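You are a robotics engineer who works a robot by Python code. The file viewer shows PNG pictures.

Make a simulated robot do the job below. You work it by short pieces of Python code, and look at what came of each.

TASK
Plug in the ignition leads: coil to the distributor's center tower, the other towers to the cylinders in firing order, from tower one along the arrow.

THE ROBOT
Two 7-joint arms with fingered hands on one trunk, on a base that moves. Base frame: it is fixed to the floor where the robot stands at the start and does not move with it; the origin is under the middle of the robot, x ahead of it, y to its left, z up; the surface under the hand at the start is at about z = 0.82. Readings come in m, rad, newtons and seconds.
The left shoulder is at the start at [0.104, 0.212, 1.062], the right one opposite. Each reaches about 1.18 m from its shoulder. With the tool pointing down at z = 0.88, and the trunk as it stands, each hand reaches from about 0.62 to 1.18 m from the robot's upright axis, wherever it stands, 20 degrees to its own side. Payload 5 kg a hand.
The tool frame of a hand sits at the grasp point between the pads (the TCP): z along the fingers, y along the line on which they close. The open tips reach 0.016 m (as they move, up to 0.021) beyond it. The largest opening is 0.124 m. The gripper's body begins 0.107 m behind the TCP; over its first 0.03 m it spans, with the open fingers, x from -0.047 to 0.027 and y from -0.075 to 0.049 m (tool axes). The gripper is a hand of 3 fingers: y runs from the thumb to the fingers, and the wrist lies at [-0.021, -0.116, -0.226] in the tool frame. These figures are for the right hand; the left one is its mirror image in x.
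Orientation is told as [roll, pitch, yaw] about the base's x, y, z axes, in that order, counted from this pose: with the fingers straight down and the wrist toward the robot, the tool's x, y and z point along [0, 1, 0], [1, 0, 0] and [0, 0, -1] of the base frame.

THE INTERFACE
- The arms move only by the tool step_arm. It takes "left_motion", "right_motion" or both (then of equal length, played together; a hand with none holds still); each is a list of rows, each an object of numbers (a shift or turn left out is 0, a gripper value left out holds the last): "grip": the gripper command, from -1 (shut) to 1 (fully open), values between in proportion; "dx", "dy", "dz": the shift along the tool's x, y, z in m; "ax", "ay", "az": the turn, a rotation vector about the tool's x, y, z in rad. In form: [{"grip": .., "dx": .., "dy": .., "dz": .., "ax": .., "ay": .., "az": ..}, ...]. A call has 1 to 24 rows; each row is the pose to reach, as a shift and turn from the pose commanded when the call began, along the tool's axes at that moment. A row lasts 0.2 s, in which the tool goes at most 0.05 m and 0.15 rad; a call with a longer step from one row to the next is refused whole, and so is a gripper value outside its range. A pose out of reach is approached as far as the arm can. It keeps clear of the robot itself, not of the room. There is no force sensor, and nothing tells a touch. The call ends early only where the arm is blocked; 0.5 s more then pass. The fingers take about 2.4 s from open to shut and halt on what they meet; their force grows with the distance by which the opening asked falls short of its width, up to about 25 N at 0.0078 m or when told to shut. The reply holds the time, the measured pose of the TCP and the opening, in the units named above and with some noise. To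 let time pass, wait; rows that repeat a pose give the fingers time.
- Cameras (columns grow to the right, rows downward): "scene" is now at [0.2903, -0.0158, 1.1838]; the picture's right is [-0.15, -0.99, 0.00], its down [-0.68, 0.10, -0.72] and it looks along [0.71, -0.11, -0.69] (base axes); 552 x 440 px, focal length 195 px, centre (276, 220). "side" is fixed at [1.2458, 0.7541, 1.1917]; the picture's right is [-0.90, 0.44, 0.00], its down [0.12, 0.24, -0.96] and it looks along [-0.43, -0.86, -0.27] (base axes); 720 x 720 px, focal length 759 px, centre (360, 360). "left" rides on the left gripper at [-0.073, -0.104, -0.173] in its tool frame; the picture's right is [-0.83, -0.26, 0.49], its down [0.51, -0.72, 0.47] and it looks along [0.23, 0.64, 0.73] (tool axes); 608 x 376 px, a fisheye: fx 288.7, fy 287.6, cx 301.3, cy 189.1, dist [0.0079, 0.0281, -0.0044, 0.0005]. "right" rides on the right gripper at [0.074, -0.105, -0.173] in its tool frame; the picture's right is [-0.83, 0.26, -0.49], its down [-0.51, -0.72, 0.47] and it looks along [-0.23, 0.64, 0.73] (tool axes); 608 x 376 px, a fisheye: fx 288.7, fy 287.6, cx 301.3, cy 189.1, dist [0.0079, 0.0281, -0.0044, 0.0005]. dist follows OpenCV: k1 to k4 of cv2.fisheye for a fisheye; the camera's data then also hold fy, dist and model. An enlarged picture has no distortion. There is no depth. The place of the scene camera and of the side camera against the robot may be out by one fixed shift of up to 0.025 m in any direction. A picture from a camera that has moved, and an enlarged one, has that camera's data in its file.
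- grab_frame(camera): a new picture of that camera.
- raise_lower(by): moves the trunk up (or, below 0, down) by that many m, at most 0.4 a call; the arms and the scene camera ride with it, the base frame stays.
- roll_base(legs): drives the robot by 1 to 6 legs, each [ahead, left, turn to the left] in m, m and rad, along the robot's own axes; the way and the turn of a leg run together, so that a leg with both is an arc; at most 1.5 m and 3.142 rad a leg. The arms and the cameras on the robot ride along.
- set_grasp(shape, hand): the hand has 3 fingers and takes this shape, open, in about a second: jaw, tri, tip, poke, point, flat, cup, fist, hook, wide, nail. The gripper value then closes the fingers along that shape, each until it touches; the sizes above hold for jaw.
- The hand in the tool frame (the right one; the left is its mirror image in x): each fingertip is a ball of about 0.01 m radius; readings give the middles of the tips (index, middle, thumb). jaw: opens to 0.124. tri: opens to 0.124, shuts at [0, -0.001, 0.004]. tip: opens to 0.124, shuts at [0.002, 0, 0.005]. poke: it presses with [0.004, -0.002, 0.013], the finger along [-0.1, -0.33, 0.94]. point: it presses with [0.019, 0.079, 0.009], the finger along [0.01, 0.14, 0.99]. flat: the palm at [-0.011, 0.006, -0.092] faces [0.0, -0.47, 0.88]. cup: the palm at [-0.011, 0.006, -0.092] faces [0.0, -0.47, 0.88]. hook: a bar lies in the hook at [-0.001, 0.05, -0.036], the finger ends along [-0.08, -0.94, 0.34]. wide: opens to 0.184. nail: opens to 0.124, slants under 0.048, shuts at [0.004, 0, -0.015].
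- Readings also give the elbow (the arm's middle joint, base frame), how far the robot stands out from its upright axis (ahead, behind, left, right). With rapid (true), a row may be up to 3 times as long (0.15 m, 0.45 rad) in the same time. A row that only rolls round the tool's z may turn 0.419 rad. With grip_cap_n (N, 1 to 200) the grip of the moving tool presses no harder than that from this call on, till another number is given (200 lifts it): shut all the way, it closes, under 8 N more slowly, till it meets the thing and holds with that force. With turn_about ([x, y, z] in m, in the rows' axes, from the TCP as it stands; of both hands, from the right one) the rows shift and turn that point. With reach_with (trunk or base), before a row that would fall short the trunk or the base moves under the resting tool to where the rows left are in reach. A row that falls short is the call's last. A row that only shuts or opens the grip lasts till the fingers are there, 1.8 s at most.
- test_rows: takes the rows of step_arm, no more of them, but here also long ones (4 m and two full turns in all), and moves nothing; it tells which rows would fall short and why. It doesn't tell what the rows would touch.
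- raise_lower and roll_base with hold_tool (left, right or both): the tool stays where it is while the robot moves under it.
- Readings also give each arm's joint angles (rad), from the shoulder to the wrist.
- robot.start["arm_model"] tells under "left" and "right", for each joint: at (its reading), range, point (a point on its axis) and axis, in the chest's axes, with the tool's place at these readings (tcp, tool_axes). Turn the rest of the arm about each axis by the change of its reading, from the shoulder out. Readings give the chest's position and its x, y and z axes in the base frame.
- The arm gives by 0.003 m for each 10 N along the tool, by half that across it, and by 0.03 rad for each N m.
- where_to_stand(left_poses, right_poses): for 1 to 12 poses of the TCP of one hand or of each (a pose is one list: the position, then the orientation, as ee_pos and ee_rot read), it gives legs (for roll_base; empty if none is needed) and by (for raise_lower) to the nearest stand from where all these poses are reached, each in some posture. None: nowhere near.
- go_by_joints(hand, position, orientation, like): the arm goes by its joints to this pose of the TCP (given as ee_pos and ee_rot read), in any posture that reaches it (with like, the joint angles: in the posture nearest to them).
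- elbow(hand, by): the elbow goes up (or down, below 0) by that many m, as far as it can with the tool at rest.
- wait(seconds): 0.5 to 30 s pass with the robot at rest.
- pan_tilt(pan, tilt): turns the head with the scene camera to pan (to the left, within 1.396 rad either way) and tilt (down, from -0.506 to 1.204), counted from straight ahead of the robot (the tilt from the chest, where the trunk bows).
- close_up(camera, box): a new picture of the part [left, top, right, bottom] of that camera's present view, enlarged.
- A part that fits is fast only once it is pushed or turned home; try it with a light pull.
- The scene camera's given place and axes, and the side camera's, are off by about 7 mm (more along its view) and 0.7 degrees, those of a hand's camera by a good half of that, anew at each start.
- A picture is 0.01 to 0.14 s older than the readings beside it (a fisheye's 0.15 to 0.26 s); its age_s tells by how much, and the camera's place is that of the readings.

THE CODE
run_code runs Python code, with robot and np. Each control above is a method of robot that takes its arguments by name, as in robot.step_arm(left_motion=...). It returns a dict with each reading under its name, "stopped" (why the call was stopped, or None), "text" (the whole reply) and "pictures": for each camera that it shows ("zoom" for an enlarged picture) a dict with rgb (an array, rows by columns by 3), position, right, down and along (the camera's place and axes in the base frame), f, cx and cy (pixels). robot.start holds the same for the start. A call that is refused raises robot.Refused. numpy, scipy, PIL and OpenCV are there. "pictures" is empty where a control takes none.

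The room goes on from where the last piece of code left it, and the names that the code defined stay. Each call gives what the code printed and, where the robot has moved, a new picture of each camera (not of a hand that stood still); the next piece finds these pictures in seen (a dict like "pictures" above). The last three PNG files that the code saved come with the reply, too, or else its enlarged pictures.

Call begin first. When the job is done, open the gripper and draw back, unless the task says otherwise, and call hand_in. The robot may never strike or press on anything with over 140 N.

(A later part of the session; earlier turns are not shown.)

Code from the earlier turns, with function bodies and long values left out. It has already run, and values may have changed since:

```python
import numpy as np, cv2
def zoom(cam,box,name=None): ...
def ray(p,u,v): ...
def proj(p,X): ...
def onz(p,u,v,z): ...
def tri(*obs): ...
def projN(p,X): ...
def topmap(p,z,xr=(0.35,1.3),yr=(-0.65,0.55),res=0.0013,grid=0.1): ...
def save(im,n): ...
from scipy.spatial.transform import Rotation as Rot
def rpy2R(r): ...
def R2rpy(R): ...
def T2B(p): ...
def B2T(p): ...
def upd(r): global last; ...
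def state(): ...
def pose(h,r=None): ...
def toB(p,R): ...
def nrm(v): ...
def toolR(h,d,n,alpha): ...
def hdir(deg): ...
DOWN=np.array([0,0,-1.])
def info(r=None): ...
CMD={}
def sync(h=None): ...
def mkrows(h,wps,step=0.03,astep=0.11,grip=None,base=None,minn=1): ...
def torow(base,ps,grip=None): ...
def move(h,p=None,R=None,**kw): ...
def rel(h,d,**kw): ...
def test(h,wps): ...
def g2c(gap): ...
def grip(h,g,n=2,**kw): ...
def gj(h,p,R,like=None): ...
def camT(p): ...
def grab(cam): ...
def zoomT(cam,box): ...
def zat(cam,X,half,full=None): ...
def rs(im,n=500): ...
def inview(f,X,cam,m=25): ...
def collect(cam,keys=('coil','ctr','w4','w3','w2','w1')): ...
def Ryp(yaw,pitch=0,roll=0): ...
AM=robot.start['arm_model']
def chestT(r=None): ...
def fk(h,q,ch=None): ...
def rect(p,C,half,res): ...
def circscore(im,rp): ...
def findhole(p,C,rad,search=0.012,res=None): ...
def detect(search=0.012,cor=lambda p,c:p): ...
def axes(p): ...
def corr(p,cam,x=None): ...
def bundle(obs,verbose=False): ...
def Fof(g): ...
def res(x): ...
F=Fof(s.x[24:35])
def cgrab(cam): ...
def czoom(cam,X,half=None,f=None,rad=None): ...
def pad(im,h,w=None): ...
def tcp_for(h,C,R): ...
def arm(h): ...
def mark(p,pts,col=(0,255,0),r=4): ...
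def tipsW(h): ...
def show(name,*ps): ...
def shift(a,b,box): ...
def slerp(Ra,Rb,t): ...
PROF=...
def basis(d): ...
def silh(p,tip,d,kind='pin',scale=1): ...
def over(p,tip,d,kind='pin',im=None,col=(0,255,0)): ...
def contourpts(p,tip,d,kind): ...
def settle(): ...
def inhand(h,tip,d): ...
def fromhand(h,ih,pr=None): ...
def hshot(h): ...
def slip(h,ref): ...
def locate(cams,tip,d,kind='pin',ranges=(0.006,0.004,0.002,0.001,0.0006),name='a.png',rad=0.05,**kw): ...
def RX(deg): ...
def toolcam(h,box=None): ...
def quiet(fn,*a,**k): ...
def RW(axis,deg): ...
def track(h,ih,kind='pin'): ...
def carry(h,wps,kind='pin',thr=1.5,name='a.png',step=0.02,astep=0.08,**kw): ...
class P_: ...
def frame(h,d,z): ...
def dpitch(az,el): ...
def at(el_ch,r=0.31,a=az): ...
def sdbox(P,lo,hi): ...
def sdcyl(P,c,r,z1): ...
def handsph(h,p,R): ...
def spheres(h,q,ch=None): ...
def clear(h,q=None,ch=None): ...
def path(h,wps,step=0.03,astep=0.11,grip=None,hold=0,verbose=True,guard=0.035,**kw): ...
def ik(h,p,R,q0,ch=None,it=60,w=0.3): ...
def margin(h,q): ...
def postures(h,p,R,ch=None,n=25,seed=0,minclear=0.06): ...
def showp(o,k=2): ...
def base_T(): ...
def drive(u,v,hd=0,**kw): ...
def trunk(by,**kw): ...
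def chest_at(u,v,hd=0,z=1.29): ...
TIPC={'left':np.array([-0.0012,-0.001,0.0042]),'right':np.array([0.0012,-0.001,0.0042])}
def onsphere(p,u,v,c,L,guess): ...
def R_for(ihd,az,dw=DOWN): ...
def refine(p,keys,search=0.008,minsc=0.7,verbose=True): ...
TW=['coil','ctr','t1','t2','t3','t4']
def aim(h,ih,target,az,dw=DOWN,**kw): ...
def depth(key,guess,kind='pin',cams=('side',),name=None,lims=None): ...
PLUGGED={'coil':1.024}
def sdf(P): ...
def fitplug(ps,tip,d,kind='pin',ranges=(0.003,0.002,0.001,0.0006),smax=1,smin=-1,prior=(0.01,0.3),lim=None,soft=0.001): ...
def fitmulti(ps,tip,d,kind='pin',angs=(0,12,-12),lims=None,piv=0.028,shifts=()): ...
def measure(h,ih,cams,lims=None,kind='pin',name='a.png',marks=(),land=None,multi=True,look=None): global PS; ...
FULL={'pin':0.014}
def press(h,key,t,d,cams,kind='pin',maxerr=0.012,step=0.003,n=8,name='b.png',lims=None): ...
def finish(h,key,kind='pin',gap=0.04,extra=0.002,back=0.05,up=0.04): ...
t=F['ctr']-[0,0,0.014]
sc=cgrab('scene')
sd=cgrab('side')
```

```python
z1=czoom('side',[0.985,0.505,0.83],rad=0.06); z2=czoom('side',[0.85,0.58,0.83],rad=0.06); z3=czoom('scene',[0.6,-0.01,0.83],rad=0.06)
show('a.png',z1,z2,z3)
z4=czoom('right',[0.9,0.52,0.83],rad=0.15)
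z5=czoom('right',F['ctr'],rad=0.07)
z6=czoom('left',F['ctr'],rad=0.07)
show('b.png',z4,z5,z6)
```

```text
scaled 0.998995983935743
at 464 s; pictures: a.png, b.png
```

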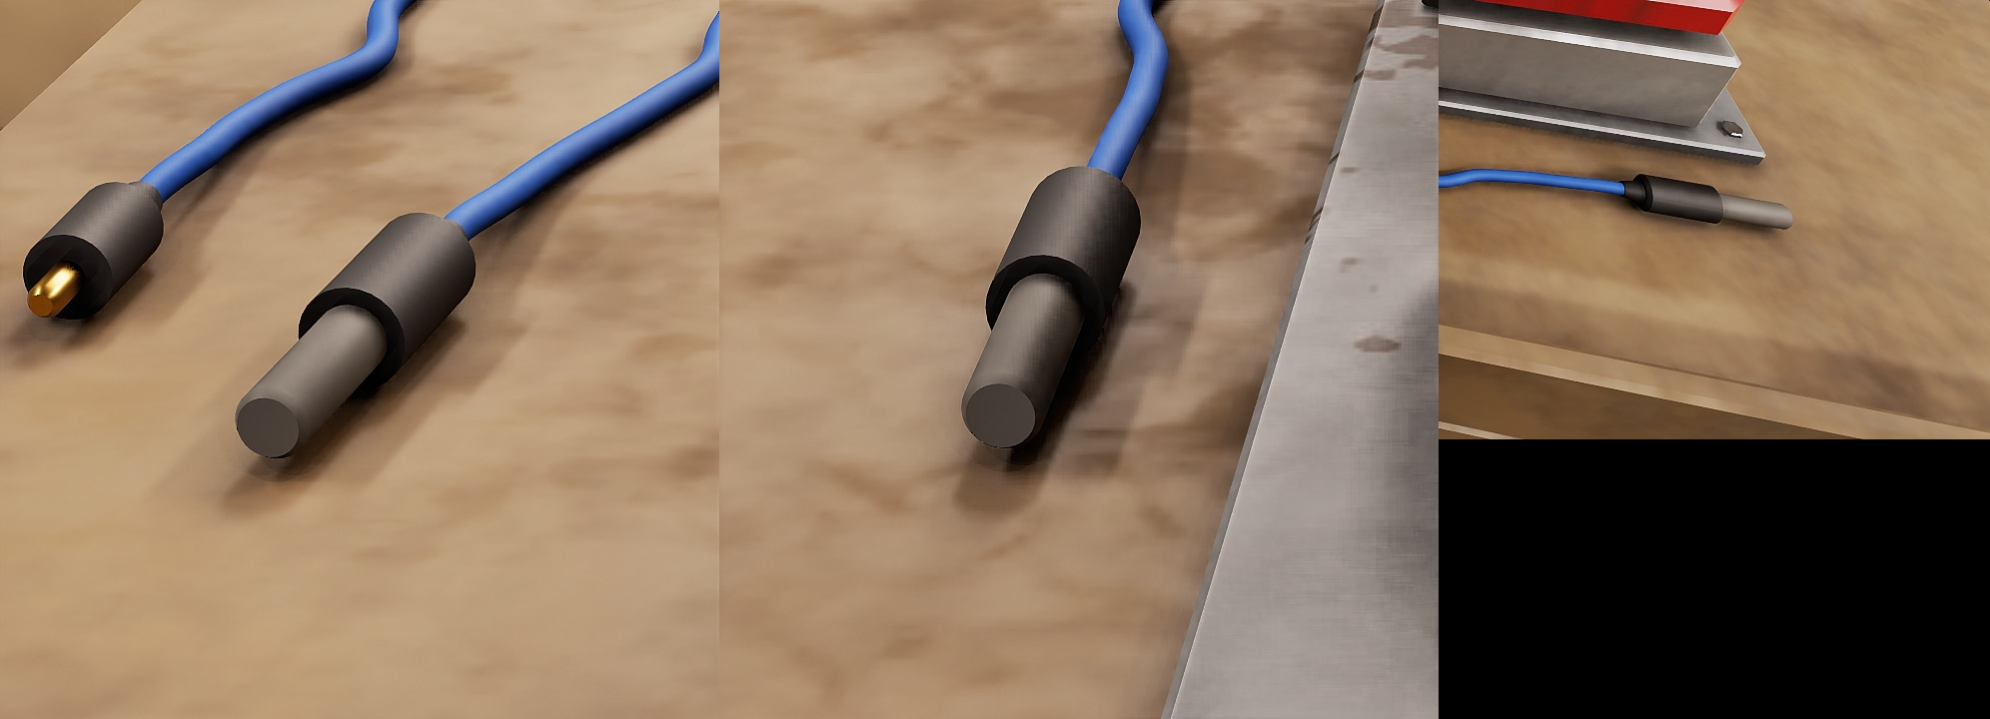

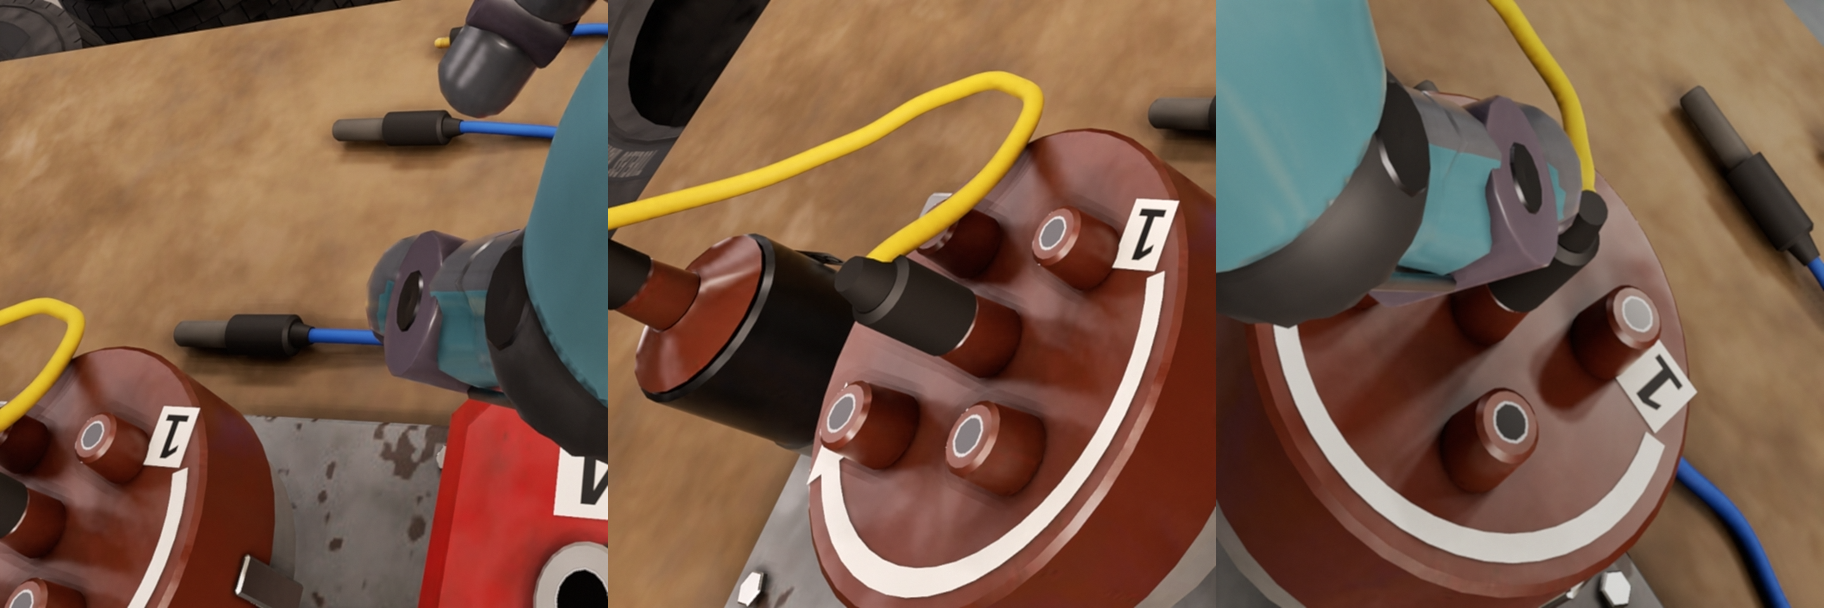

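```python
tB=onz(z4,178,334,0.831); tC=onz(z4,335,130,0.831); print(tB,tC)
print(onz(z4,308,337,0.831),onz(z4,462,128,0.831))
za=czoom('right',tB-[0,0.04,0],rad=0.055); zb=czoom('right',tC-[0,0.04,0],rad=0.055)
ma=topmap(za,0.831,(tB[0]-0.025,tB[0]+0.025),(tB[1]-0.10,tB[1]+0.01),0.000125,0.01)
mb=topmap(zb,0.831,(tC[0]-0.025,tC[0]+0.025),(tC[1]-0.10,tC[1]+0.01),0.000125,0.01)
show('a.png',ma,mb); print(za['position'])
```

```text
[0.8569 0.6056 0.831 ] [0.9895 0.5423 0.831 ]
[0.8567 0.5162 0.831 ] [0.9829 0.4507 0.831 ]
[0.6786 0.2048 1.2513]
at 464 s; pictures: a.png
```

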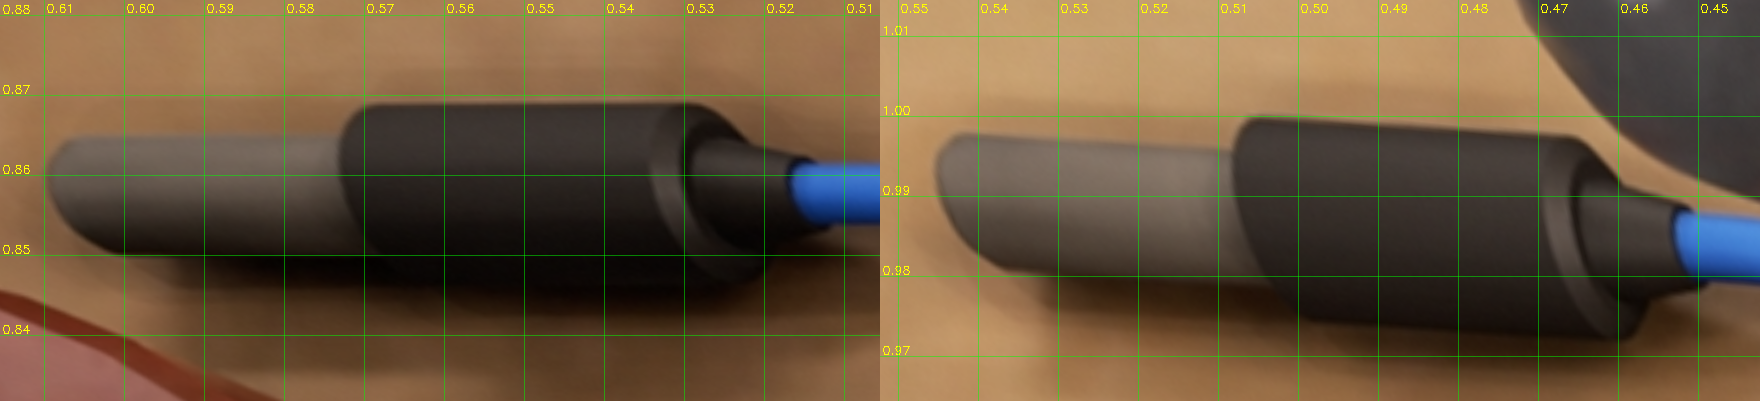

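```python
PROF['stem']=[(0,0.0055),(0.002,0.007),(0.040,0.007),(0.040,0.0105),(0.078,0.0105),(0.080,0.0085),(0.080,0.0074),(0.092,0.0045)]
FULL['stem']=0.040
SB=locate(['side','right','left'],[0.857,0.604,0.8315],[0,1,0],'stem',name='a.png',rad=0.06)
SC=locate(['side','right'],[0.989,0.541,0.8315],[0.07,1,0],'stem',name='b.png',rad=0.06)
```

```text
fit tip [0.8589 0.6012 0.8305] d [-0.003  1.     0.001] off [ 3.2 -1.4 -2.3 -2.5] n 523 inl 0.79
fit tip [0.9904 0.5404 0.8316] d [0.063 0.998 0.001] off [ 0.4 -1.3] n 424 inl 0.94
at 464 s; pictures: a.png, b.png
```

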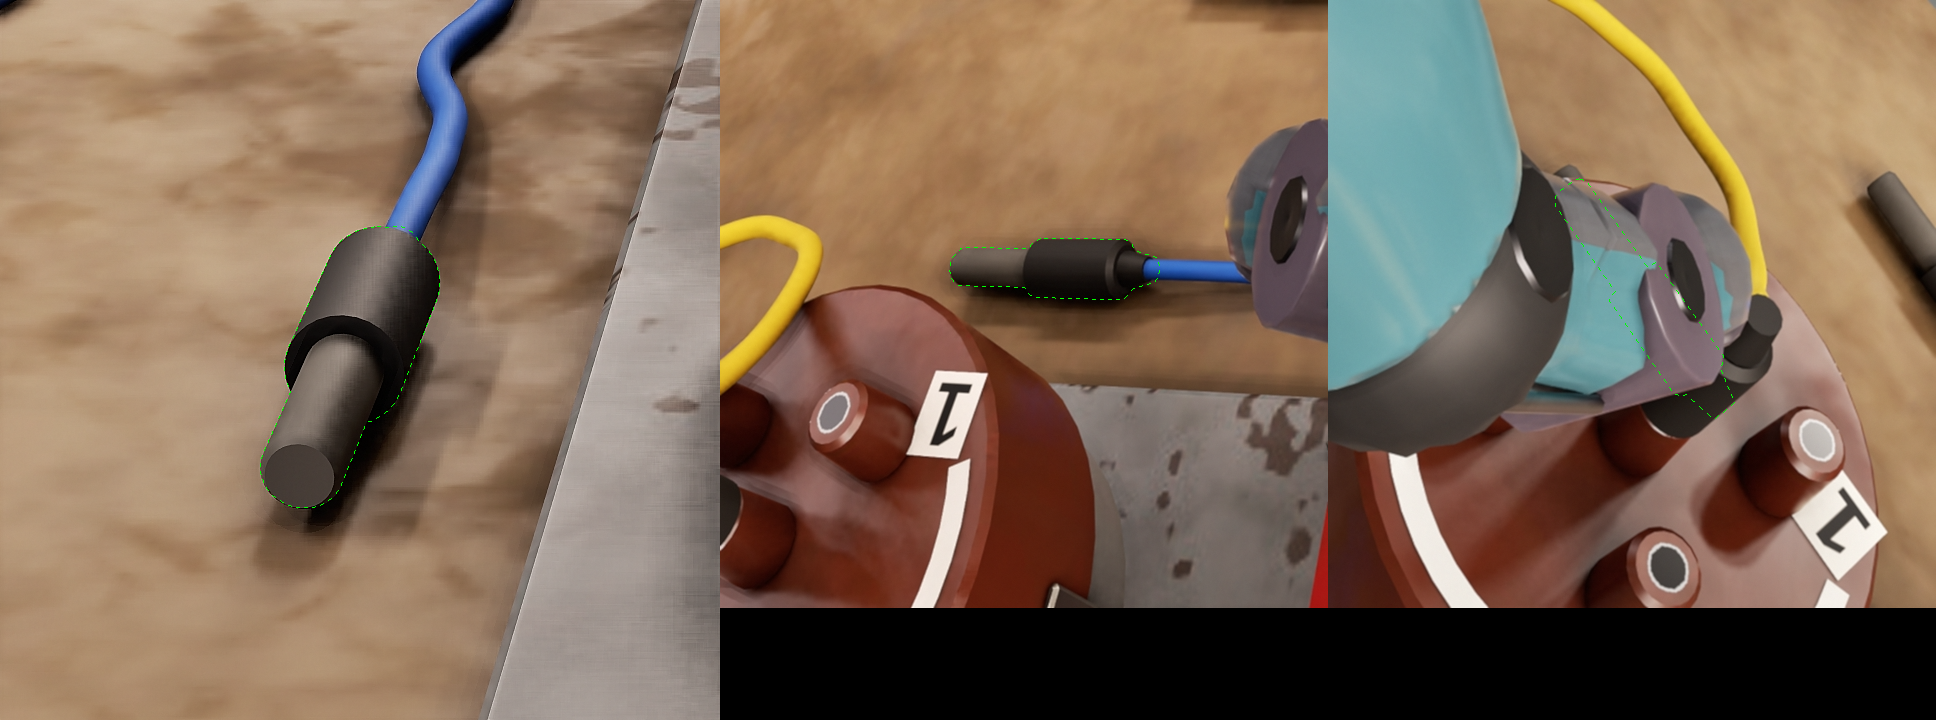

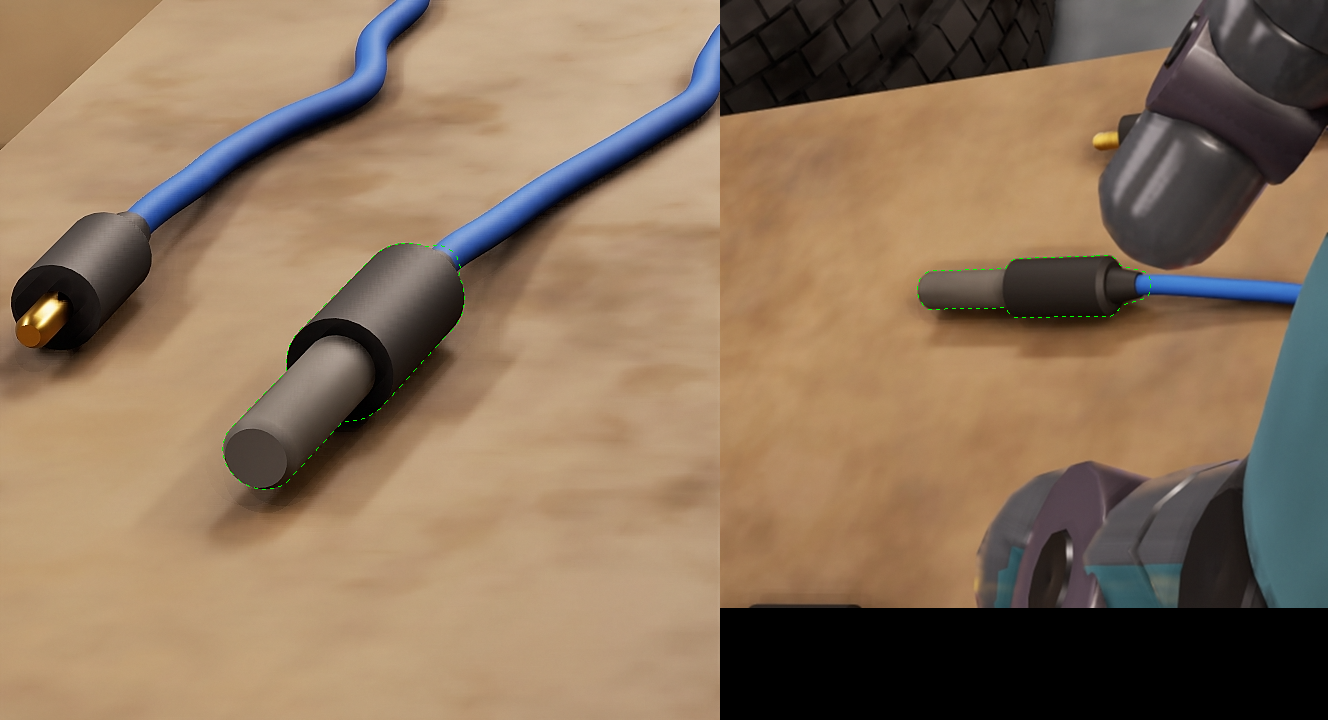

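```python
ims=[]
L0={}
for k,tip,d,kind,cams in [('As',[0.60,-0.05,0.8315],[0,-1,0],'stem',['side','scene']),('Bp',[0.86,-0.16,0.83],[0,-1,0],'pin',['side','scene']),('Cp',[0.955,0.035,0.83],[0,-1,0],'pin',['side','scene']),('Ds',[1.05,-0.03,0.8315],[0,-1,0],'stem',['side','scene']),('Dp',[1.06,0.48,0.83],[0,1,0],'pin',['side','scene']),('Ap',[0.577,0.705,0.83],[0,1,0],'pin',['side','scene'])]:
    ps=[czoom(c,np.array(tip)-np.array(d)*0.03,rad=0.06) for c in cams]
    t,dd=fitplug(ps,tip,d,kind,ranges=(0.012,0.008,0.005,0.003,0.002,0.001),prior=(0.02,0.3)); L0[k]=(t,dd)
    ims.append(np.vstack([cv2.resize(over(ps[0],t,dd,kind),(330,330),interpolation=cv2.INTER_AREA),cv2.resize(over(ps[1],t,dd,kind),(330,330))]))
show('a.png',*ims)
L0['Bs']=SB; L0['Cs']=SC
print(AM['right']['range'])
```

```text
fit tip [ 0.6088 -0.0523  0.8314] d [ 0.003 -1.     0.004] off [] n 392 inl 0.64
fit tip [ 0.8674 -0.1606  0.814 ] d [ 0.199 -0.863 -0.465] off [] n 210 inl 0.54
fit tip [0.9583 0.0248 0.83  ] d [-0.058 -0.998  0.002] off [] n 281 inl 0.55
fit tip [ 1.0557 -0.033   0.8313] d [ 0.003 -1.     0.001] off [] n 420 inl 0.68
fit tip [1.0545 0.4838 0.8298] d [-0.003  1.    -0.   ] off [] n 306 inl 0.7
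fit tip [0.5803 0.6937 0.8364] d [ 0.054  0.967 -0.248] off [] n 176 inl 0.43
[[-1.15192, 2.96706], [-0.40143, 2.56563], [-2.56563, 2.56563], [0.03491, 2.51327], [-2.86234, 2.86234], [-2.00713, 2.00713], [-3.00197, 3.00197]]
at 464 s; pictures: a.png
```

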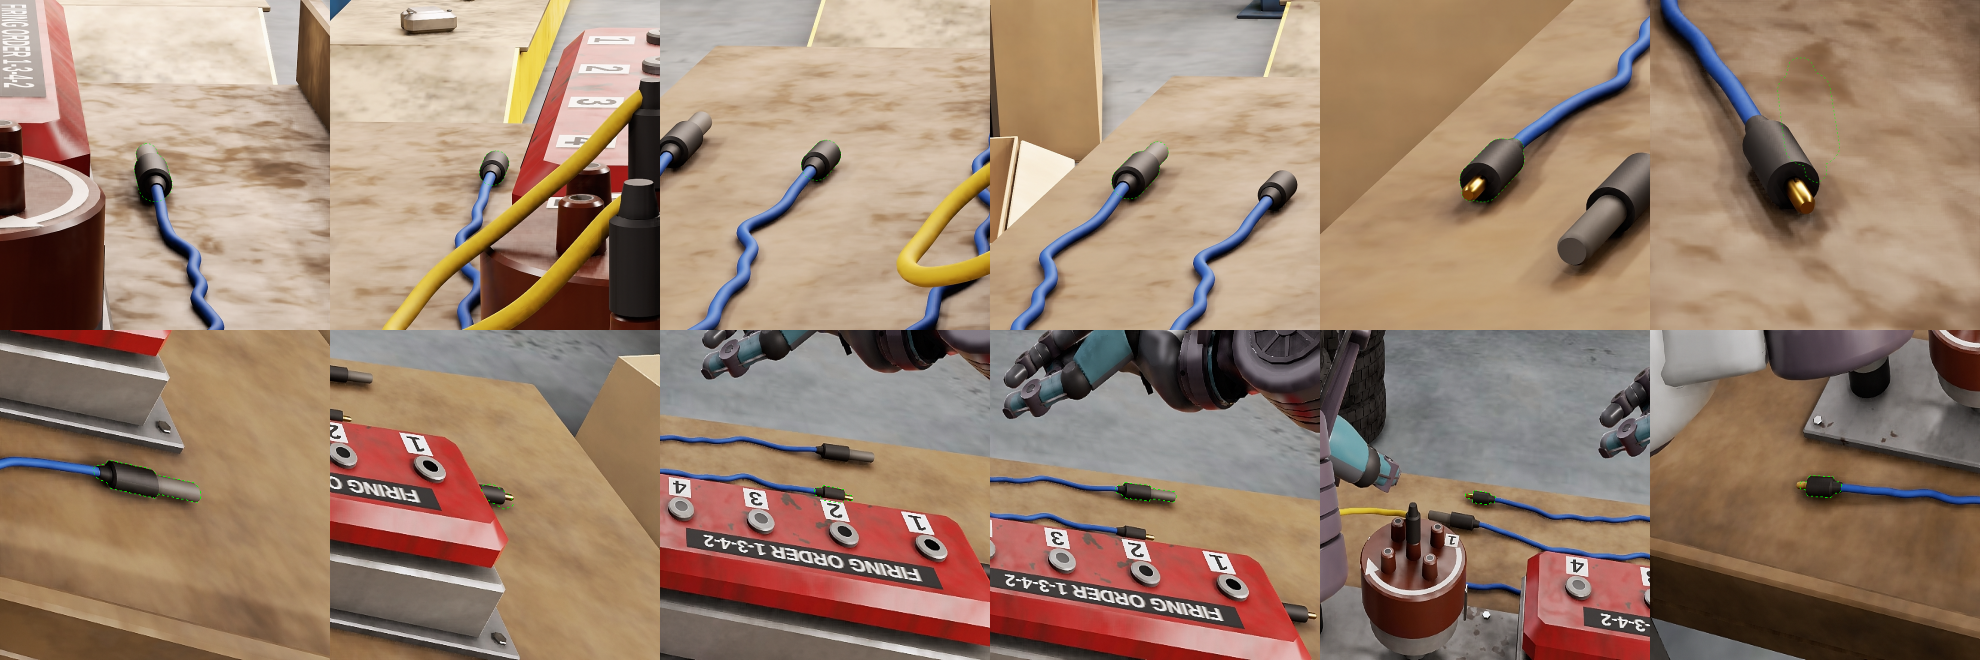

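```python
import time
GS={'pin':0.030,'stem':0.062}; ZL={'pin':0.830,'stem':0.8315}
def pickpose(h,tip,d,kind,alpha=45,rx=-2):
    d=nrm([d[0],d[1],0]); C=np.array(tip,float)-d*GS[kind]; C[2]=ZL[kind]
    R=toolR(h,d,DOWN,alpha)@RX(rx); return tcp_for(h,C,R),R
def inspose(h,key,az,alpha=45):
    kind='stem' if key[0]=='w' else 'pin'
    R=toolR(h,DOWN,hdir(az),alpha); return tcp_for(h,F[key]+[0,0,GS[kind]-FULL[kind]],R),R
def camfore(h,q,ch=None):
    p,R,P,A=fk(h,q,ch); c=handsph(h,p,R)[0][0]; a=P[5]; b=P[3]; t=np.clip((c-a)@(b-a)/((b-a)@(b-a)),0,1); return np.linalg.norm(c-a-t*(b-a))
def best(h,p,R,stands,n=8,top=3):
    out=[]
    for s in stands:
        ch=chest_at(*s)
        for m,q,c,e in postures(h,p,R,ch,n=n,minclear=0.0):
            out.append((min(m*0.2,c['arm'][0],0.07)+0.01*m,s,m,q,c,e,camfore(h,q,ch)))
    out.sort(key=lambda o:-o[0])
    for o in out[:top]: print('   stand',np.round(o[1],2),'m %.2f'%o[2],o[3].round(2),'elb',o[5].round(2),o[4],'camf %.3f'%o[6])
    if not out: print('   none')
    return out
L0['Bp']=(np.array([0.865,-0.165,0.83]),np.array([0,-1.,0])); L0['Ap']=(np.array([0.572,0.71,0.83]),np.array([0,1.,0]))
t0=time.time()
for k,h in [('Bp','right'),('Bs','left'),('As','right'),('Ap','left'),('Cp','right'),('Cs','left'),('Ds','right'),('Dp','left')]:
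    kind='pin' if k[1]=='p' else 'stem'; p,R=pickpose(h,*L0[k],kind); s=1 if h=='right' else -1
    print(k,h,p.round(3),round(time.time()-t0))
    best(h,p,R,[(u,p[1]+s*dv,0,z) for u in(p[0]-0.95,p[0]-0.8) if u<0.2 for dv in(0.2,0.45) for z in(1.29,1.37)],n=5,top=2)
```

```text
Bp right [ 0.866 -0.133  0.834] 0
   stand [0.07 0.32 0.   1.37] m 0.34 [ 1.68  0.7  -2.23  1.4   0.42 -1.1   1.16] elb [ 0.47 -0.18  1.3 ] {'arm': (0.032, 'fore', 'cover'), 'hand': (-0.077, 'cam', 'cover')} camf 0.109
   stand [0.07 0.07 0.   1.37] m 0.50 [ 1.59  0.38 -2.07  1.36  0.5  -1.4   1.17] elb [ 0.53 -0.29  1.26] {'arm': (0.027, 'fore', 'cover'), 'hand': (-0.077, 'cam', 'cover')} camf 0.109
Bs left [0.86  0.537 0.835] 1
   stand [-0.09  0.09  0.    1.37] m 0.22 [ 1.57 -0.19  2.16  0.73 -0.28  0.17 -2.53] elb [0.39 0.24 1.24] {'arm': (0.027, 'fore', 'cover'), 'hand': (-0.045, 'cam', 'cover')} camf 0.109
   stand [-0.09  0.09  0.    1.37] m 0.33 [ 1.59  0.39 -2.24  0.74  0.71 -0.79  0.91] elb [0.37 0.46 1.25] {'arm': (0.018, 'fore', 'dist'), 'hand': (-0.045, 'cam', 'cover')} camf 0.109
As right [0.609 0.012 0.835] 2
   stand [-0.34  0.21  0.    1.37] m 0.51 [ 1.53  0.12 -2.06  0.68  0.66 -1.06  0.89] elb [ 0.14 -0.02  1.22] {'arm': (0.073, 'fore', 'lip'), 'hand': (-0.023, 'hand', 'cover')} camf 0.109
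   stand [-0.19  0.21  0.    1.37] m 0.50 [ 1.59  0.38 -2.07  1.36  0.5  -1.4   1.17] elb [ 0.28 -0.15  1.26] {'arm': (0.077, 'fore', 'lip'), 'hand': (-0.023, 'hand', 'cover')} camf 0.109
Ap left [0.573 0.678 0.834] 3
   stand [-0.38  0.23  0.    1.29] m 0.91 [ 1.61  0.64 -1.53  1.1   0.33 -1.1   0.62] elb [0.06 0.7  1.14] {'arm': (0.071, 'fore', 'lip'), 'hand': (-0.029, 'cam', 'lip')} camf 0.109
   stand [-0.23  0.23  0.    1.29] m 0.69 [ 1.57  0.92 -1.59  1.63  0.26 -1.32  0.79] elb [0.12 0.8  1.16] {'arm': (0.07, 'fore', 'lip'), 'hand': (-0.029, 'cam', 'lip')} camf 0.109
Cp right [0.961 0.057 0.834] 4
   stand [0.16 0.51 0.   1.37] m 0.37 [ 1.66  0.68 -2.2   1.37  0.45 -1.14  1.16] elb [0.57 0.02 1.29] {'arm': (0.032, 'fore', 'cover'), 'hand': (0.006, 'hand', 'cover')} camf 0.109
   stand [0.16 0.26 0.   1.37] m 0.54 [ 1.56  0.37 -2.02  1.33  0.51 -1.45  1.16] elb [ 0.63 -0.1   1.25] {'arm': (0.028, 'fore', 'cover'), 'hand': (0.006, 'hand', 'cover')} camf 0.109
Cs left [0.987 0.476 0.835] 5
   stand [0.19 0.03 0.   1.37] m 0.31 [ 1.7   0.71 -2.25  1.42  0.38 -1.05  1.16] elb [0.59 0.53 1.31] {'arm': (0.036, 'fore', 'cover'), 'hand': (0.012, 'hand', 'cover')} camf 0.109
   stand [0.04 0.03 0.   1.37] m 0.28 [ 1.62  0.41 -2.29  0.79  0.69 -0.74  0.93] elb [0.5  0.41 1.26] {'arm': (0.03, 'fore', 'cover'), 'hand': (0.012, 'hand', 'cover')} camf 0.109
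Ds right [1.056 0.031 0.835] 6
   stand [0.11 0.48 0.   1.37] m 0.32 [ 1.59  0.4  -2.24  0.74  0.71 -0.79  0.91] elb [0.57 0.11 1.25] {'arm': (0.05, 'fore', 'cover'), 'hand': (0.032, 'hand', 'table')} camf 0.109
   stand [0.11 0.23 0.   1.37] m 0.51 [ 1.53  0.12 -2.06  0.68  0.66 -1.06  0.89] elb [ 0.59 -0.    1.22] {'arm': (0.044, 'fore', 'cover'), 'hand': (0.032, 'hand', 'table')} camf 0.109
Dp left [1.055 0.452 0.834] 7
   stand [0.11 0.   0.   1.37] m 0.32 [ 1.59  0.39 -2.24  0.73  0.72 -0.79  0.91] elb [0.57 0.37 1.25] {'arm': (0.048, 'fore', 'cover'), 'hand': (0.03, 'hand', 'table')} camf 0.109
   stand [0.11 0.25 0.   1.37] m 0.51 [ 1.52  0.11 -2.06  0.66  0.66 -1.06  0.89] elb [0.59 0.48 1.22] {'arm': (0.042, 'fore', 'cover'), 'hand': (0.03, 'hand', 'table')} camf 0.109
at 464 s; pictures: none, as the robot has not moved
```

```python
trunk(0.115); info()
drive(-0.02,0.02)
upd(robot.pan_tilt(pan=-0.7,tilt=0.7)); settle()
sc=cgrab('scene'); 
upd(robot.pan_tilt(pan=0.0,tilt=1.1)); settle()
sc2=cgrab('scene'); 
show('a.png',cv2.resize(sc['rgb'],None,fx=1.8,fy=1.8,interpolation=cv2.INTER_CUBIC),cv2.resize(sc2['rgb'],None,fx=1.8,fy=1.8,interpolation=cv2.INTER_CUBIC)); info()
```

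```text
chest [-0.055   0.3489  1.3716] None
left p [0.6633 0.5432 1.2181] z [ 0.761 -0.355 -0.543] x [-0.504  0.203 -0.84 ] gap 0.0391 tip elbow [0.222 0.775 1.03 ] 
   q [0.749, 0.501, -0.45, 2.222, -0.045, -1.705, 1.984] tips [[-0.0006, 0.0299, 0.0062], [0.0128, -0.0041, -0.057], [-0.0001, -0.0311, 0.0032]]
right p [0.7803 0.2903 1.2109] z [ 0.068  0.817 -0.573] x [0.049 0.571 0.82 ] gap 0.0278 tip elbow [ 0.327 -0.143  1.509] 
   q [-0.977, 2.459, 0.826, 1.623, -1.22, 0.019, -1.981] tips [[0.0017, 0.0235, 0.0051], [-0.0127, -0.0031, -0.0563], [0.0003, -0.0259, 0.0041]]
base [-0.0512  0.3525] 0.002 chest [-0.055   0.3489  1.3716] trunk [-0.552, 0.011] stopped None t 466.2
base (array([-0.02 ,  0.018]), 0.007000000000000006) None
left p [0.6937 0.213  1.2188] z [ 0.765 -0.351 -0.54 ] x [-0.503  0.197 -0.841] gap 0.0391 tip elbow [0.258 0.449 1.032] 
   q [0.75, 0.501, -0.452, 2.222, -0.049, -1.705, 1.986] tips [[-0.0006, 0.0299, 0.0062], [0.0128, -0.0041, -0.057], [-0.0001, -0.0311, 0.0032]]
right p [ 0.8124 -0.0393  1.2163] z [ 0.071  0.816 -0.574] x [0.043 0.572 0.819] gap 0.0278 tip elbow [ 0.362 -0.474  1.511] 
   q [-0.972, 2.463, 0.822, 1.625, -1.218, 0.017, -1.981] tips [[0.0017, 0.0235, 0.0051], [-0.0127, -0.0031, -0.0563], [0.0003, -0.0259, 0.0041]]
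base [-0.02   0.018] 0.007 chest [-0.0249  0.0153  1.3724] trunk [-0.553, 0.011] stopped None t 474.2
at 474 s; pictures: scene, right, left, side, a.png
```

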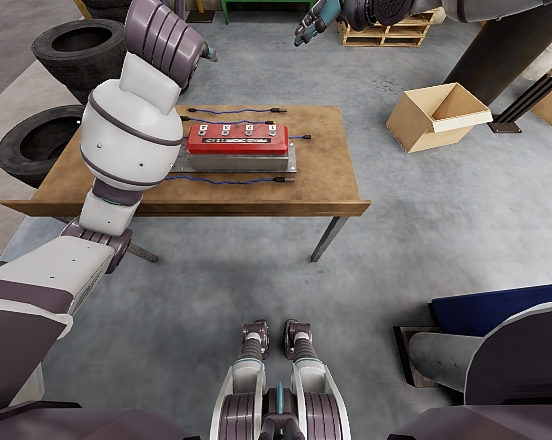

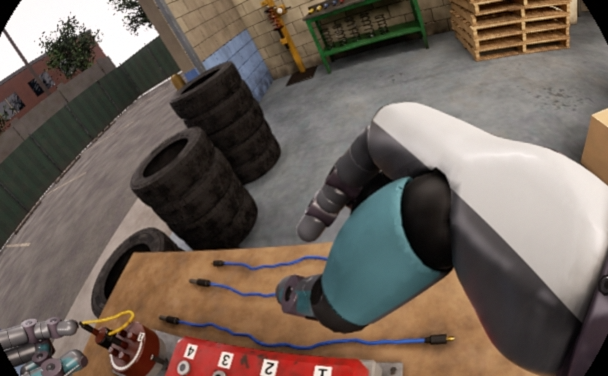

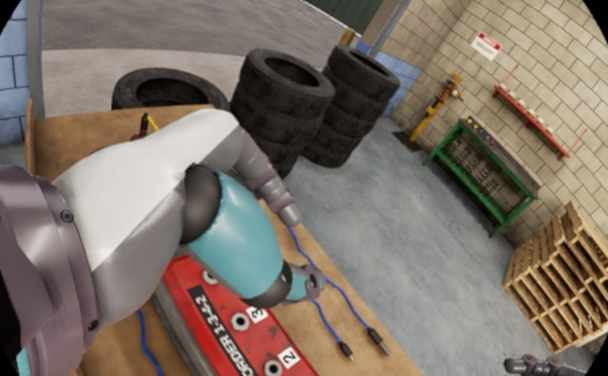

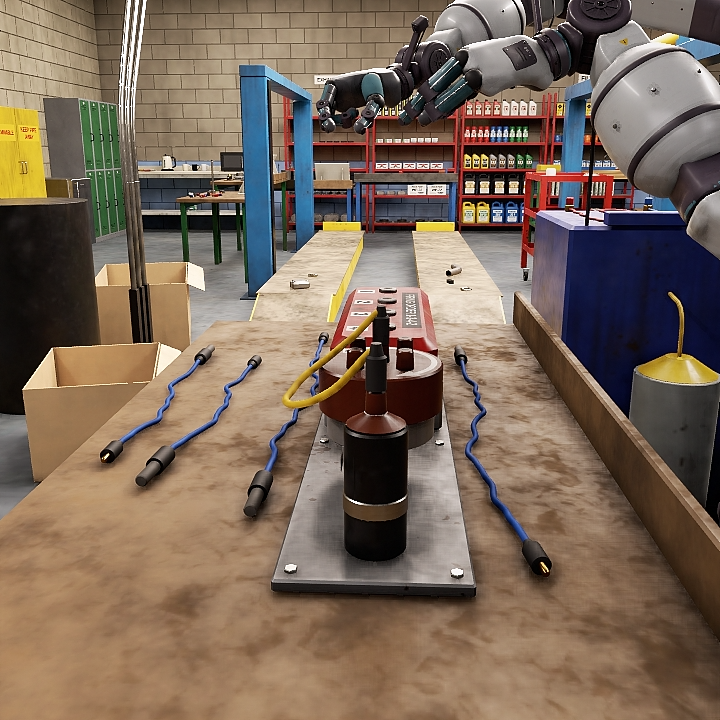

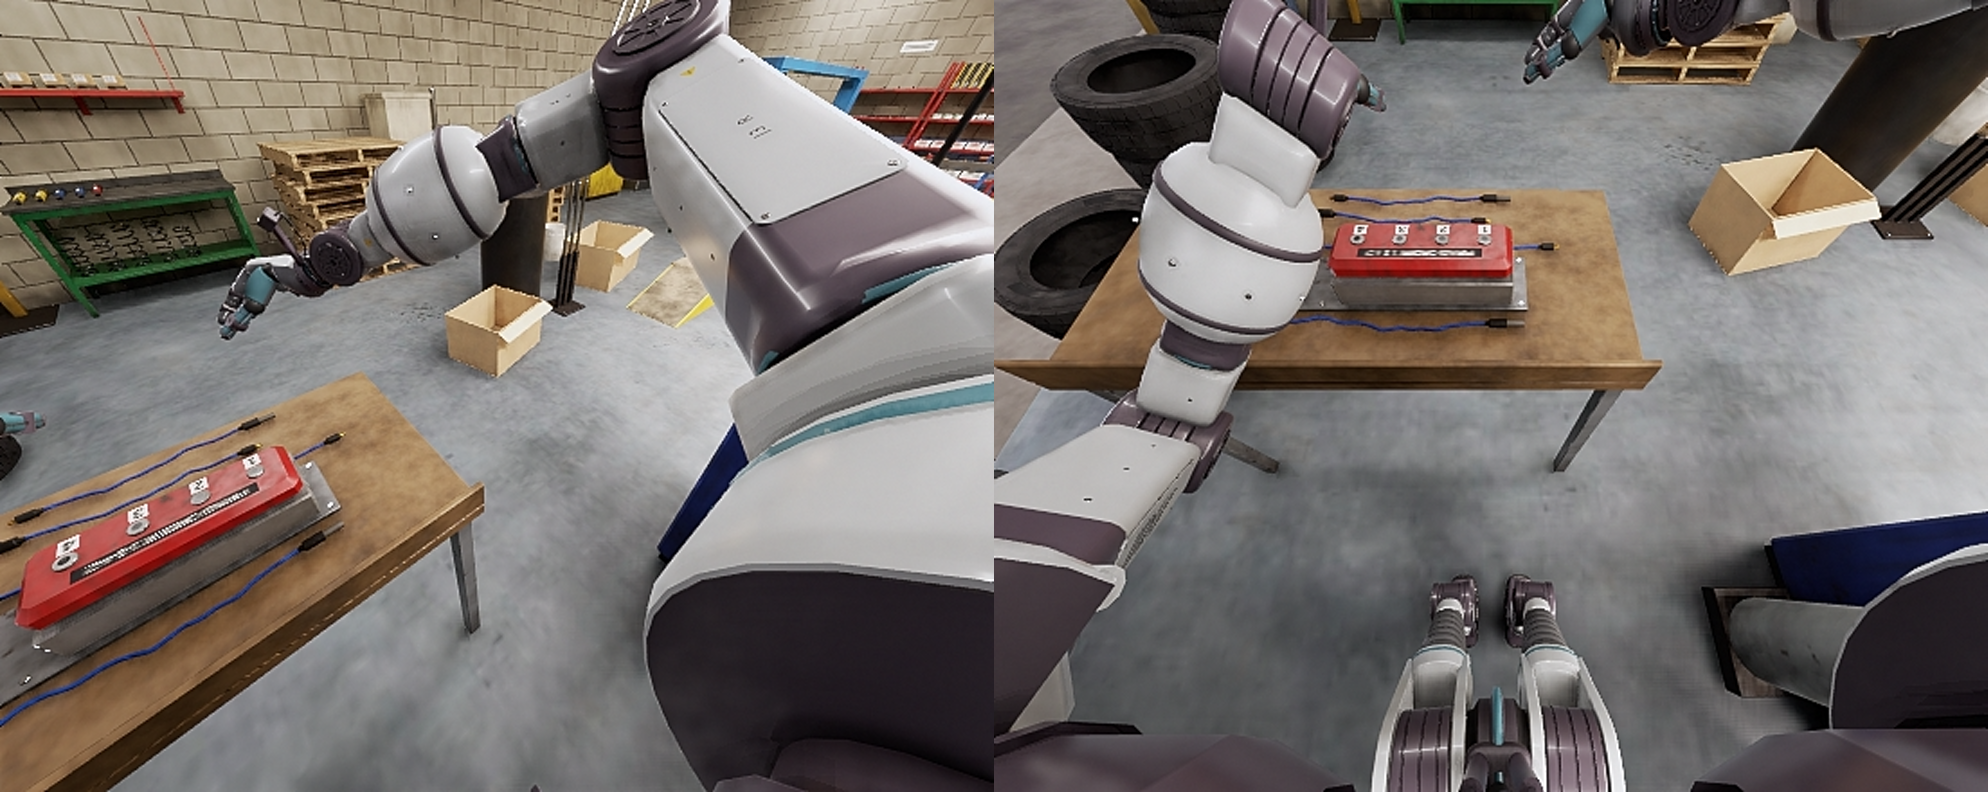

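```python
for (x,y) in [(1703,588),(1722,695),(1730,635),(1765,548),(1780,605),(1990,512),(1555,470),(1455,578),(1520,578)]:
    print((x,y),onz(sc2,(x-994)/1.8,y/1.8,0.0).round(2))
sd=cgrab('side')
for (x,y) in [(635,372),(718,378),(671,293),(567,225),(535,208),(590,220),(593,130)]:
    o,d=ray(sd,x,y); print((x,y),[ (o+d*(v-o[1])/d[1]).round(2) for v in(-0.55,-0.7,-0.9,-1.2)])
```

```text
(1703, 588) [ 0.05 -0.76  0.  ]
(1722, 695) [-0.26 -0.74  0.  ]
(1730, 635) [-0.1  -0.82  0.  ]
(1765, 548) [ 0.19 -1.04  0.  ]
(1780, 605) [-0.   -1.03  0.  ]
(1990, 512) [ 0.32 -2.01  0.  ]
(1555, 470) [ 0.49 -0.25  0.  ]
(1455, 578) [0.08 0.15 0.  ]
(1520, 578) [ 0.08 -0.09  0.  ]
(635, 372) [array([ 0.14, -0.55,  0.65]), array([ 0.09, -0.7 ,  0.61]), array([ 0.03, -0.9 ,  0.55]), array([-0.07, -1.2 ,  0.46])]
(718, 378) [array([-0.07, -0.55,  0.64]), array([-0.13, -0.7 ,  0.59]), array([-0.21, -0.9 ,  0.53]), array([-0.34, -1.2 ,  0.45])]
(671, 293) [array([ 0.07, -0.55,  0.85]), array([ 0.02, -0.7 ,  0.82]), array([-0.05, -0.9 ,  0.78]), array([-0.16, -1.2 ,  0.73])]
(567, 225) [array([ 0.33, -0.55,  1.01]), array([ 0.3 , -0.7 ,  0.99]), array([ 0.25, -0.9 ,  0.97]), array([ 0.19, -1.2 ,  0.95])]
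(535, 208) [array([ 0.4 , -0.55,  1.05]), array([ 0.38, -0.7 ,  1.04]), array([ 0.35, -0.9 ,  1.02]), array([ 0.3, -1.2,  1. ])]
(590, 220) [array([ 0.27, -0.55,  1.02]), array([ 0.24, -0.7 ,  1.01]), array([ 0.19, -0.9 ,  0.99]), array([ 0.12, -1.2 ,  0.96])]
(593, 130) [array([ 0.28, -0.55,  1.22]), array([ 0.25, -0.7 ,  1.22]), array([ 0.2 , -0.9 ,  1.23]), array([ 0.13, -1.2 ,  1.24])]
at 474 s; pictures: none, as the robot has not moved
```

```python
def chest_at(u,v,hd=0,z=1.29):
    zs=[0.9,1.073,1.186,1.2513,1.29,1.372]
    pitch=np.interp(z,zs,[0.72,0.6525,0.551,0.469,0.403,np.arccos(chestT0[1][2,2])]); x=np.interp(z,zs,[0.12,0.091,0.0655,0.053,0.040,-0.004])
    Q=Rot.from_euler('z',hd).as_matrix()
    return np.array([u,v,0])+Q@[x,0,z], Q@Rot.from_euler('y',pitch).as_matrix()
chestT0=chestT(); print(chestT0)
Bp=locate(['side','scene','right'],*L0['Bp'],'pin',name='a.png')
for al in (0,8,15):
    p,R=pickpose('right',*Bp,'pin',al); print(al); best('right',p,R,[(u,v,0,1.372) for u in(0.0,0.08) for v in(0.02,-0.1)],n=6,top=2)
p,R=pickpose('right',[0.95,-0.29,0.83],[0,-1,0],'pin',45); print('45'); best('right',p,R,[(u,v,0,1.372) for u in(0.0,0.08) for v in(0.02,-0.1)],n=6,top=4)
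p,R=pickpose('right',[0.95,-0.65,0.83],[0,-1,0],'pin',45); print('far'); best('right',p+[0,0,0.05],R,[(u,v,0,1.372) for u in(0.0,0.08) for v in(0.02,-0.1)],n=6,top=4)
p,R=pickpose('left',[0.92,0.12,0.83],[0,1,0],'stem',45); print('left'); best('left',p,R,[(u,v,0,1.372) for u in(0.0,0.08) for v in(-0.25,-0.1)],n=6,top=4);
```

```text
(array([-0.0249,  0.0153,  1.3724]), array([[ 0.9864, -0.0071,  0.1642],
       [ 0.0069,  1.    ,  0.0011],
       [-0.1642,  0.    ,  0.9864]]))
fit tip [ 0.8623 -0.1661  0.8257] d [ 0.031 -0.996 -0.078] off [ 2. -1.] n 296 inl 0.67
0
   stand [0.   0.02 0.   1.37] m 0.53 [ 1.55  0.52 -1.98  1.25 -2.33  0.65 -1.88] elb [ 0.44 -0.4   1.28] {'arm': (0.142, 'fore', 'cover'), 'hand': (0.032, 'cam', 'cover')} camf 0.109
   stand [ 0.   -0.1   0.    1.37] m 0.43 [ 1.62  0.3  -2.13  1.19 -2.29  0.68 -1.69] elb [ 0.48 -0.42  1.3 ] {'arm': (0.145, 'fore', 'cover'), 'hand': (0.032, 'cam', 'cover')} camf 0.109
8
   stand [ 0.08 -0.1   0.    1.37] m 0.52 [ 1.59  0.38 -2.05  1.45  0.66 -0.98  1.51] elb [ 0.55 -0.46  1.29] {'arm': (0.127, 'fore', 'cover'), 'hand': (0.014, 'cam', 'cover')} camf 0.109
   stand [0.   0.02 0.   1.37] m 0.49 [ 1.6   0.46 -2.06  1.25 -2.37  0.76 -1.85] elb [ 0.45 -0.38  1.29] {'arm': (0.121, 'fore', 'cover'), 'hand': (0.014, 'cam', 'cover')} camf 0.109
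15
   stand [ 0.08 -0.1   0.    1.37] m 0.58 [ 1.55  0.34 -1.99  1.42  0.63 -1.11  1.42] elb [ 0.55 -0.44  1.27] {'arm': (0.106, 'fore', 'cover'), 'hand': (0.001, 'cam', 'cover')} camf 0.109
   stand [ 0.   -0.1   0.    1.37] m 0.53 [ 1.57  0.23 -2.04  1.14  0.77 -0.95  1.29] elb [ 0.48 -0.39  1.27] {'arm': (0.103, 'fore', 'cover'), 'hand': (0.001, 'cam', 'cover')} camf 0.109
45
   stand [ 0.08 -0.1   0.    1.37] m 0.46 [ 1.52  0.18 -2.1   1.01  0.62 -1.25  1.07] elb [ 0.56 -0.37  1.25] {'arm': (0.078, 'fore', 'cover'), 'hand': (0.03, 'cam', 'cover')} camf 0.109
   stand [0.08 0.02 0.   1.37] m 0.36 [ 1.58  0.34 -2.21  1.11  0.62 -1.14  1.12] elb [ 0.55 -0.33  1.28] {'arm': (0.076, 'fore', 'cover'), 'hand': (0.03, 'cam', 'cover')} camf 0.109
   stand [ 0.   -0.1   0.    1.37] m 0.39 [ 1.44 -0.01 -2.1   0.49  0.74 -1.02  0.85] elb [ 0.47 -0.27  1.21] {'arm': (0.068, 'fore', 'cover'), 'hand': (0.03, 'cam', 'cover')} camf 0.109
   stand [0.   0.02 0.   1.37] m 0.35 [ 1.51  0.18 -2.22  0.67  0.76 -0.95  0.92] elb [ 0.47 -0.25  1.24] {'arm': (0.067, 'fore', 'cover'), 'hand': (0.03, 'cam', 'cover')} camf 0.109
far
   stand [ 0.   -0.1   0.    1.37] m 0.51 [ 1.02  0.11  0.24  0.73 -0.71 -0.75 -0.27] elb [ 0.4  -0.37  1.08] {'arm': (0.113, 'upper', 'lip'), 'hand': (0.137, 'cam', 'table')} camf 0.109
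   stand [ 0.08 -0.1   0.    1.37] m 0.44 [ 1.62  0.69 -2.13  1.14  0.51 -0.92  0.94] elb [ 0.48 -0.59  1.3 ] {'arm': (0.244, 'fore', 'table'), 'hand': (0.137, 'cam', 'table')} camf 0.109
   stand [0.08 0.02 0.   1.37] m 0.38 [ 1.61  0.75 -2.19  0.98  0.55 -0.71  0.87] elb [ 0.46 -0.5   1.3 ] {'arm': (0.239, 'fore', 'table'), 'hand': (0.137, 'cam', 'table')} camf 0.109
   stand [ 0.   -0.1   0.    1.37] m 0.38 [ 1.57  0.48 -2.19  0.73  0.73 -0.73  0.78] elb [ 0.44 -0.51  1.28] {'arm': (0.237, 'fore', 'table'), 'hand': (0.137, 'cam', 'table')} camf 0.109
left
   stand [ 0.08 -0.25  0.    1.37] m 0.35 [ 1.6   0.43 -2.22  1.24  0.57 -1.18  1.16] elb [0.54 0.14 1.29] {'arm': (0.035, 'fore', 'cover'), 'hand': (-0.005, 'hand', 'cover')} camf 0.109
   stand [ 0.   -0.25  0.    1.37] m 0.33 [ 1.56  0.28 -2.24  0.88  0.7  -1.    1.02] elb [0.47 0.07 1.26] {'arm': (0.035, 'fore', 'cover'), 'hand': (-0.005, 'hand', 'cover')} camf 0.109
   stand [ 0.08 -0.1   0.    1.37] m 0.48 [ 1.52  0.23 -2.08  1.14  0.58 -1.33  1.12] elb [0.55 0.19 1.25] {'arm': (0.031, 'fore', 'cover'), 'hand': (-0.005, 'hand', 'cover')} camf 0.109
   stand [ 0.   -0.1   0.    1.37] m 0.46 [ 1.49  0.08 -2.11  0.74  0.69 -1.13  0.96] elb [0.48 0.12 1.23] {'arm': (0.031, 'fore', 'cover'), 'hand': (-0.005, 'hand', 'cover')} camf 0.109
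at 474 s; pictures: a.png
```

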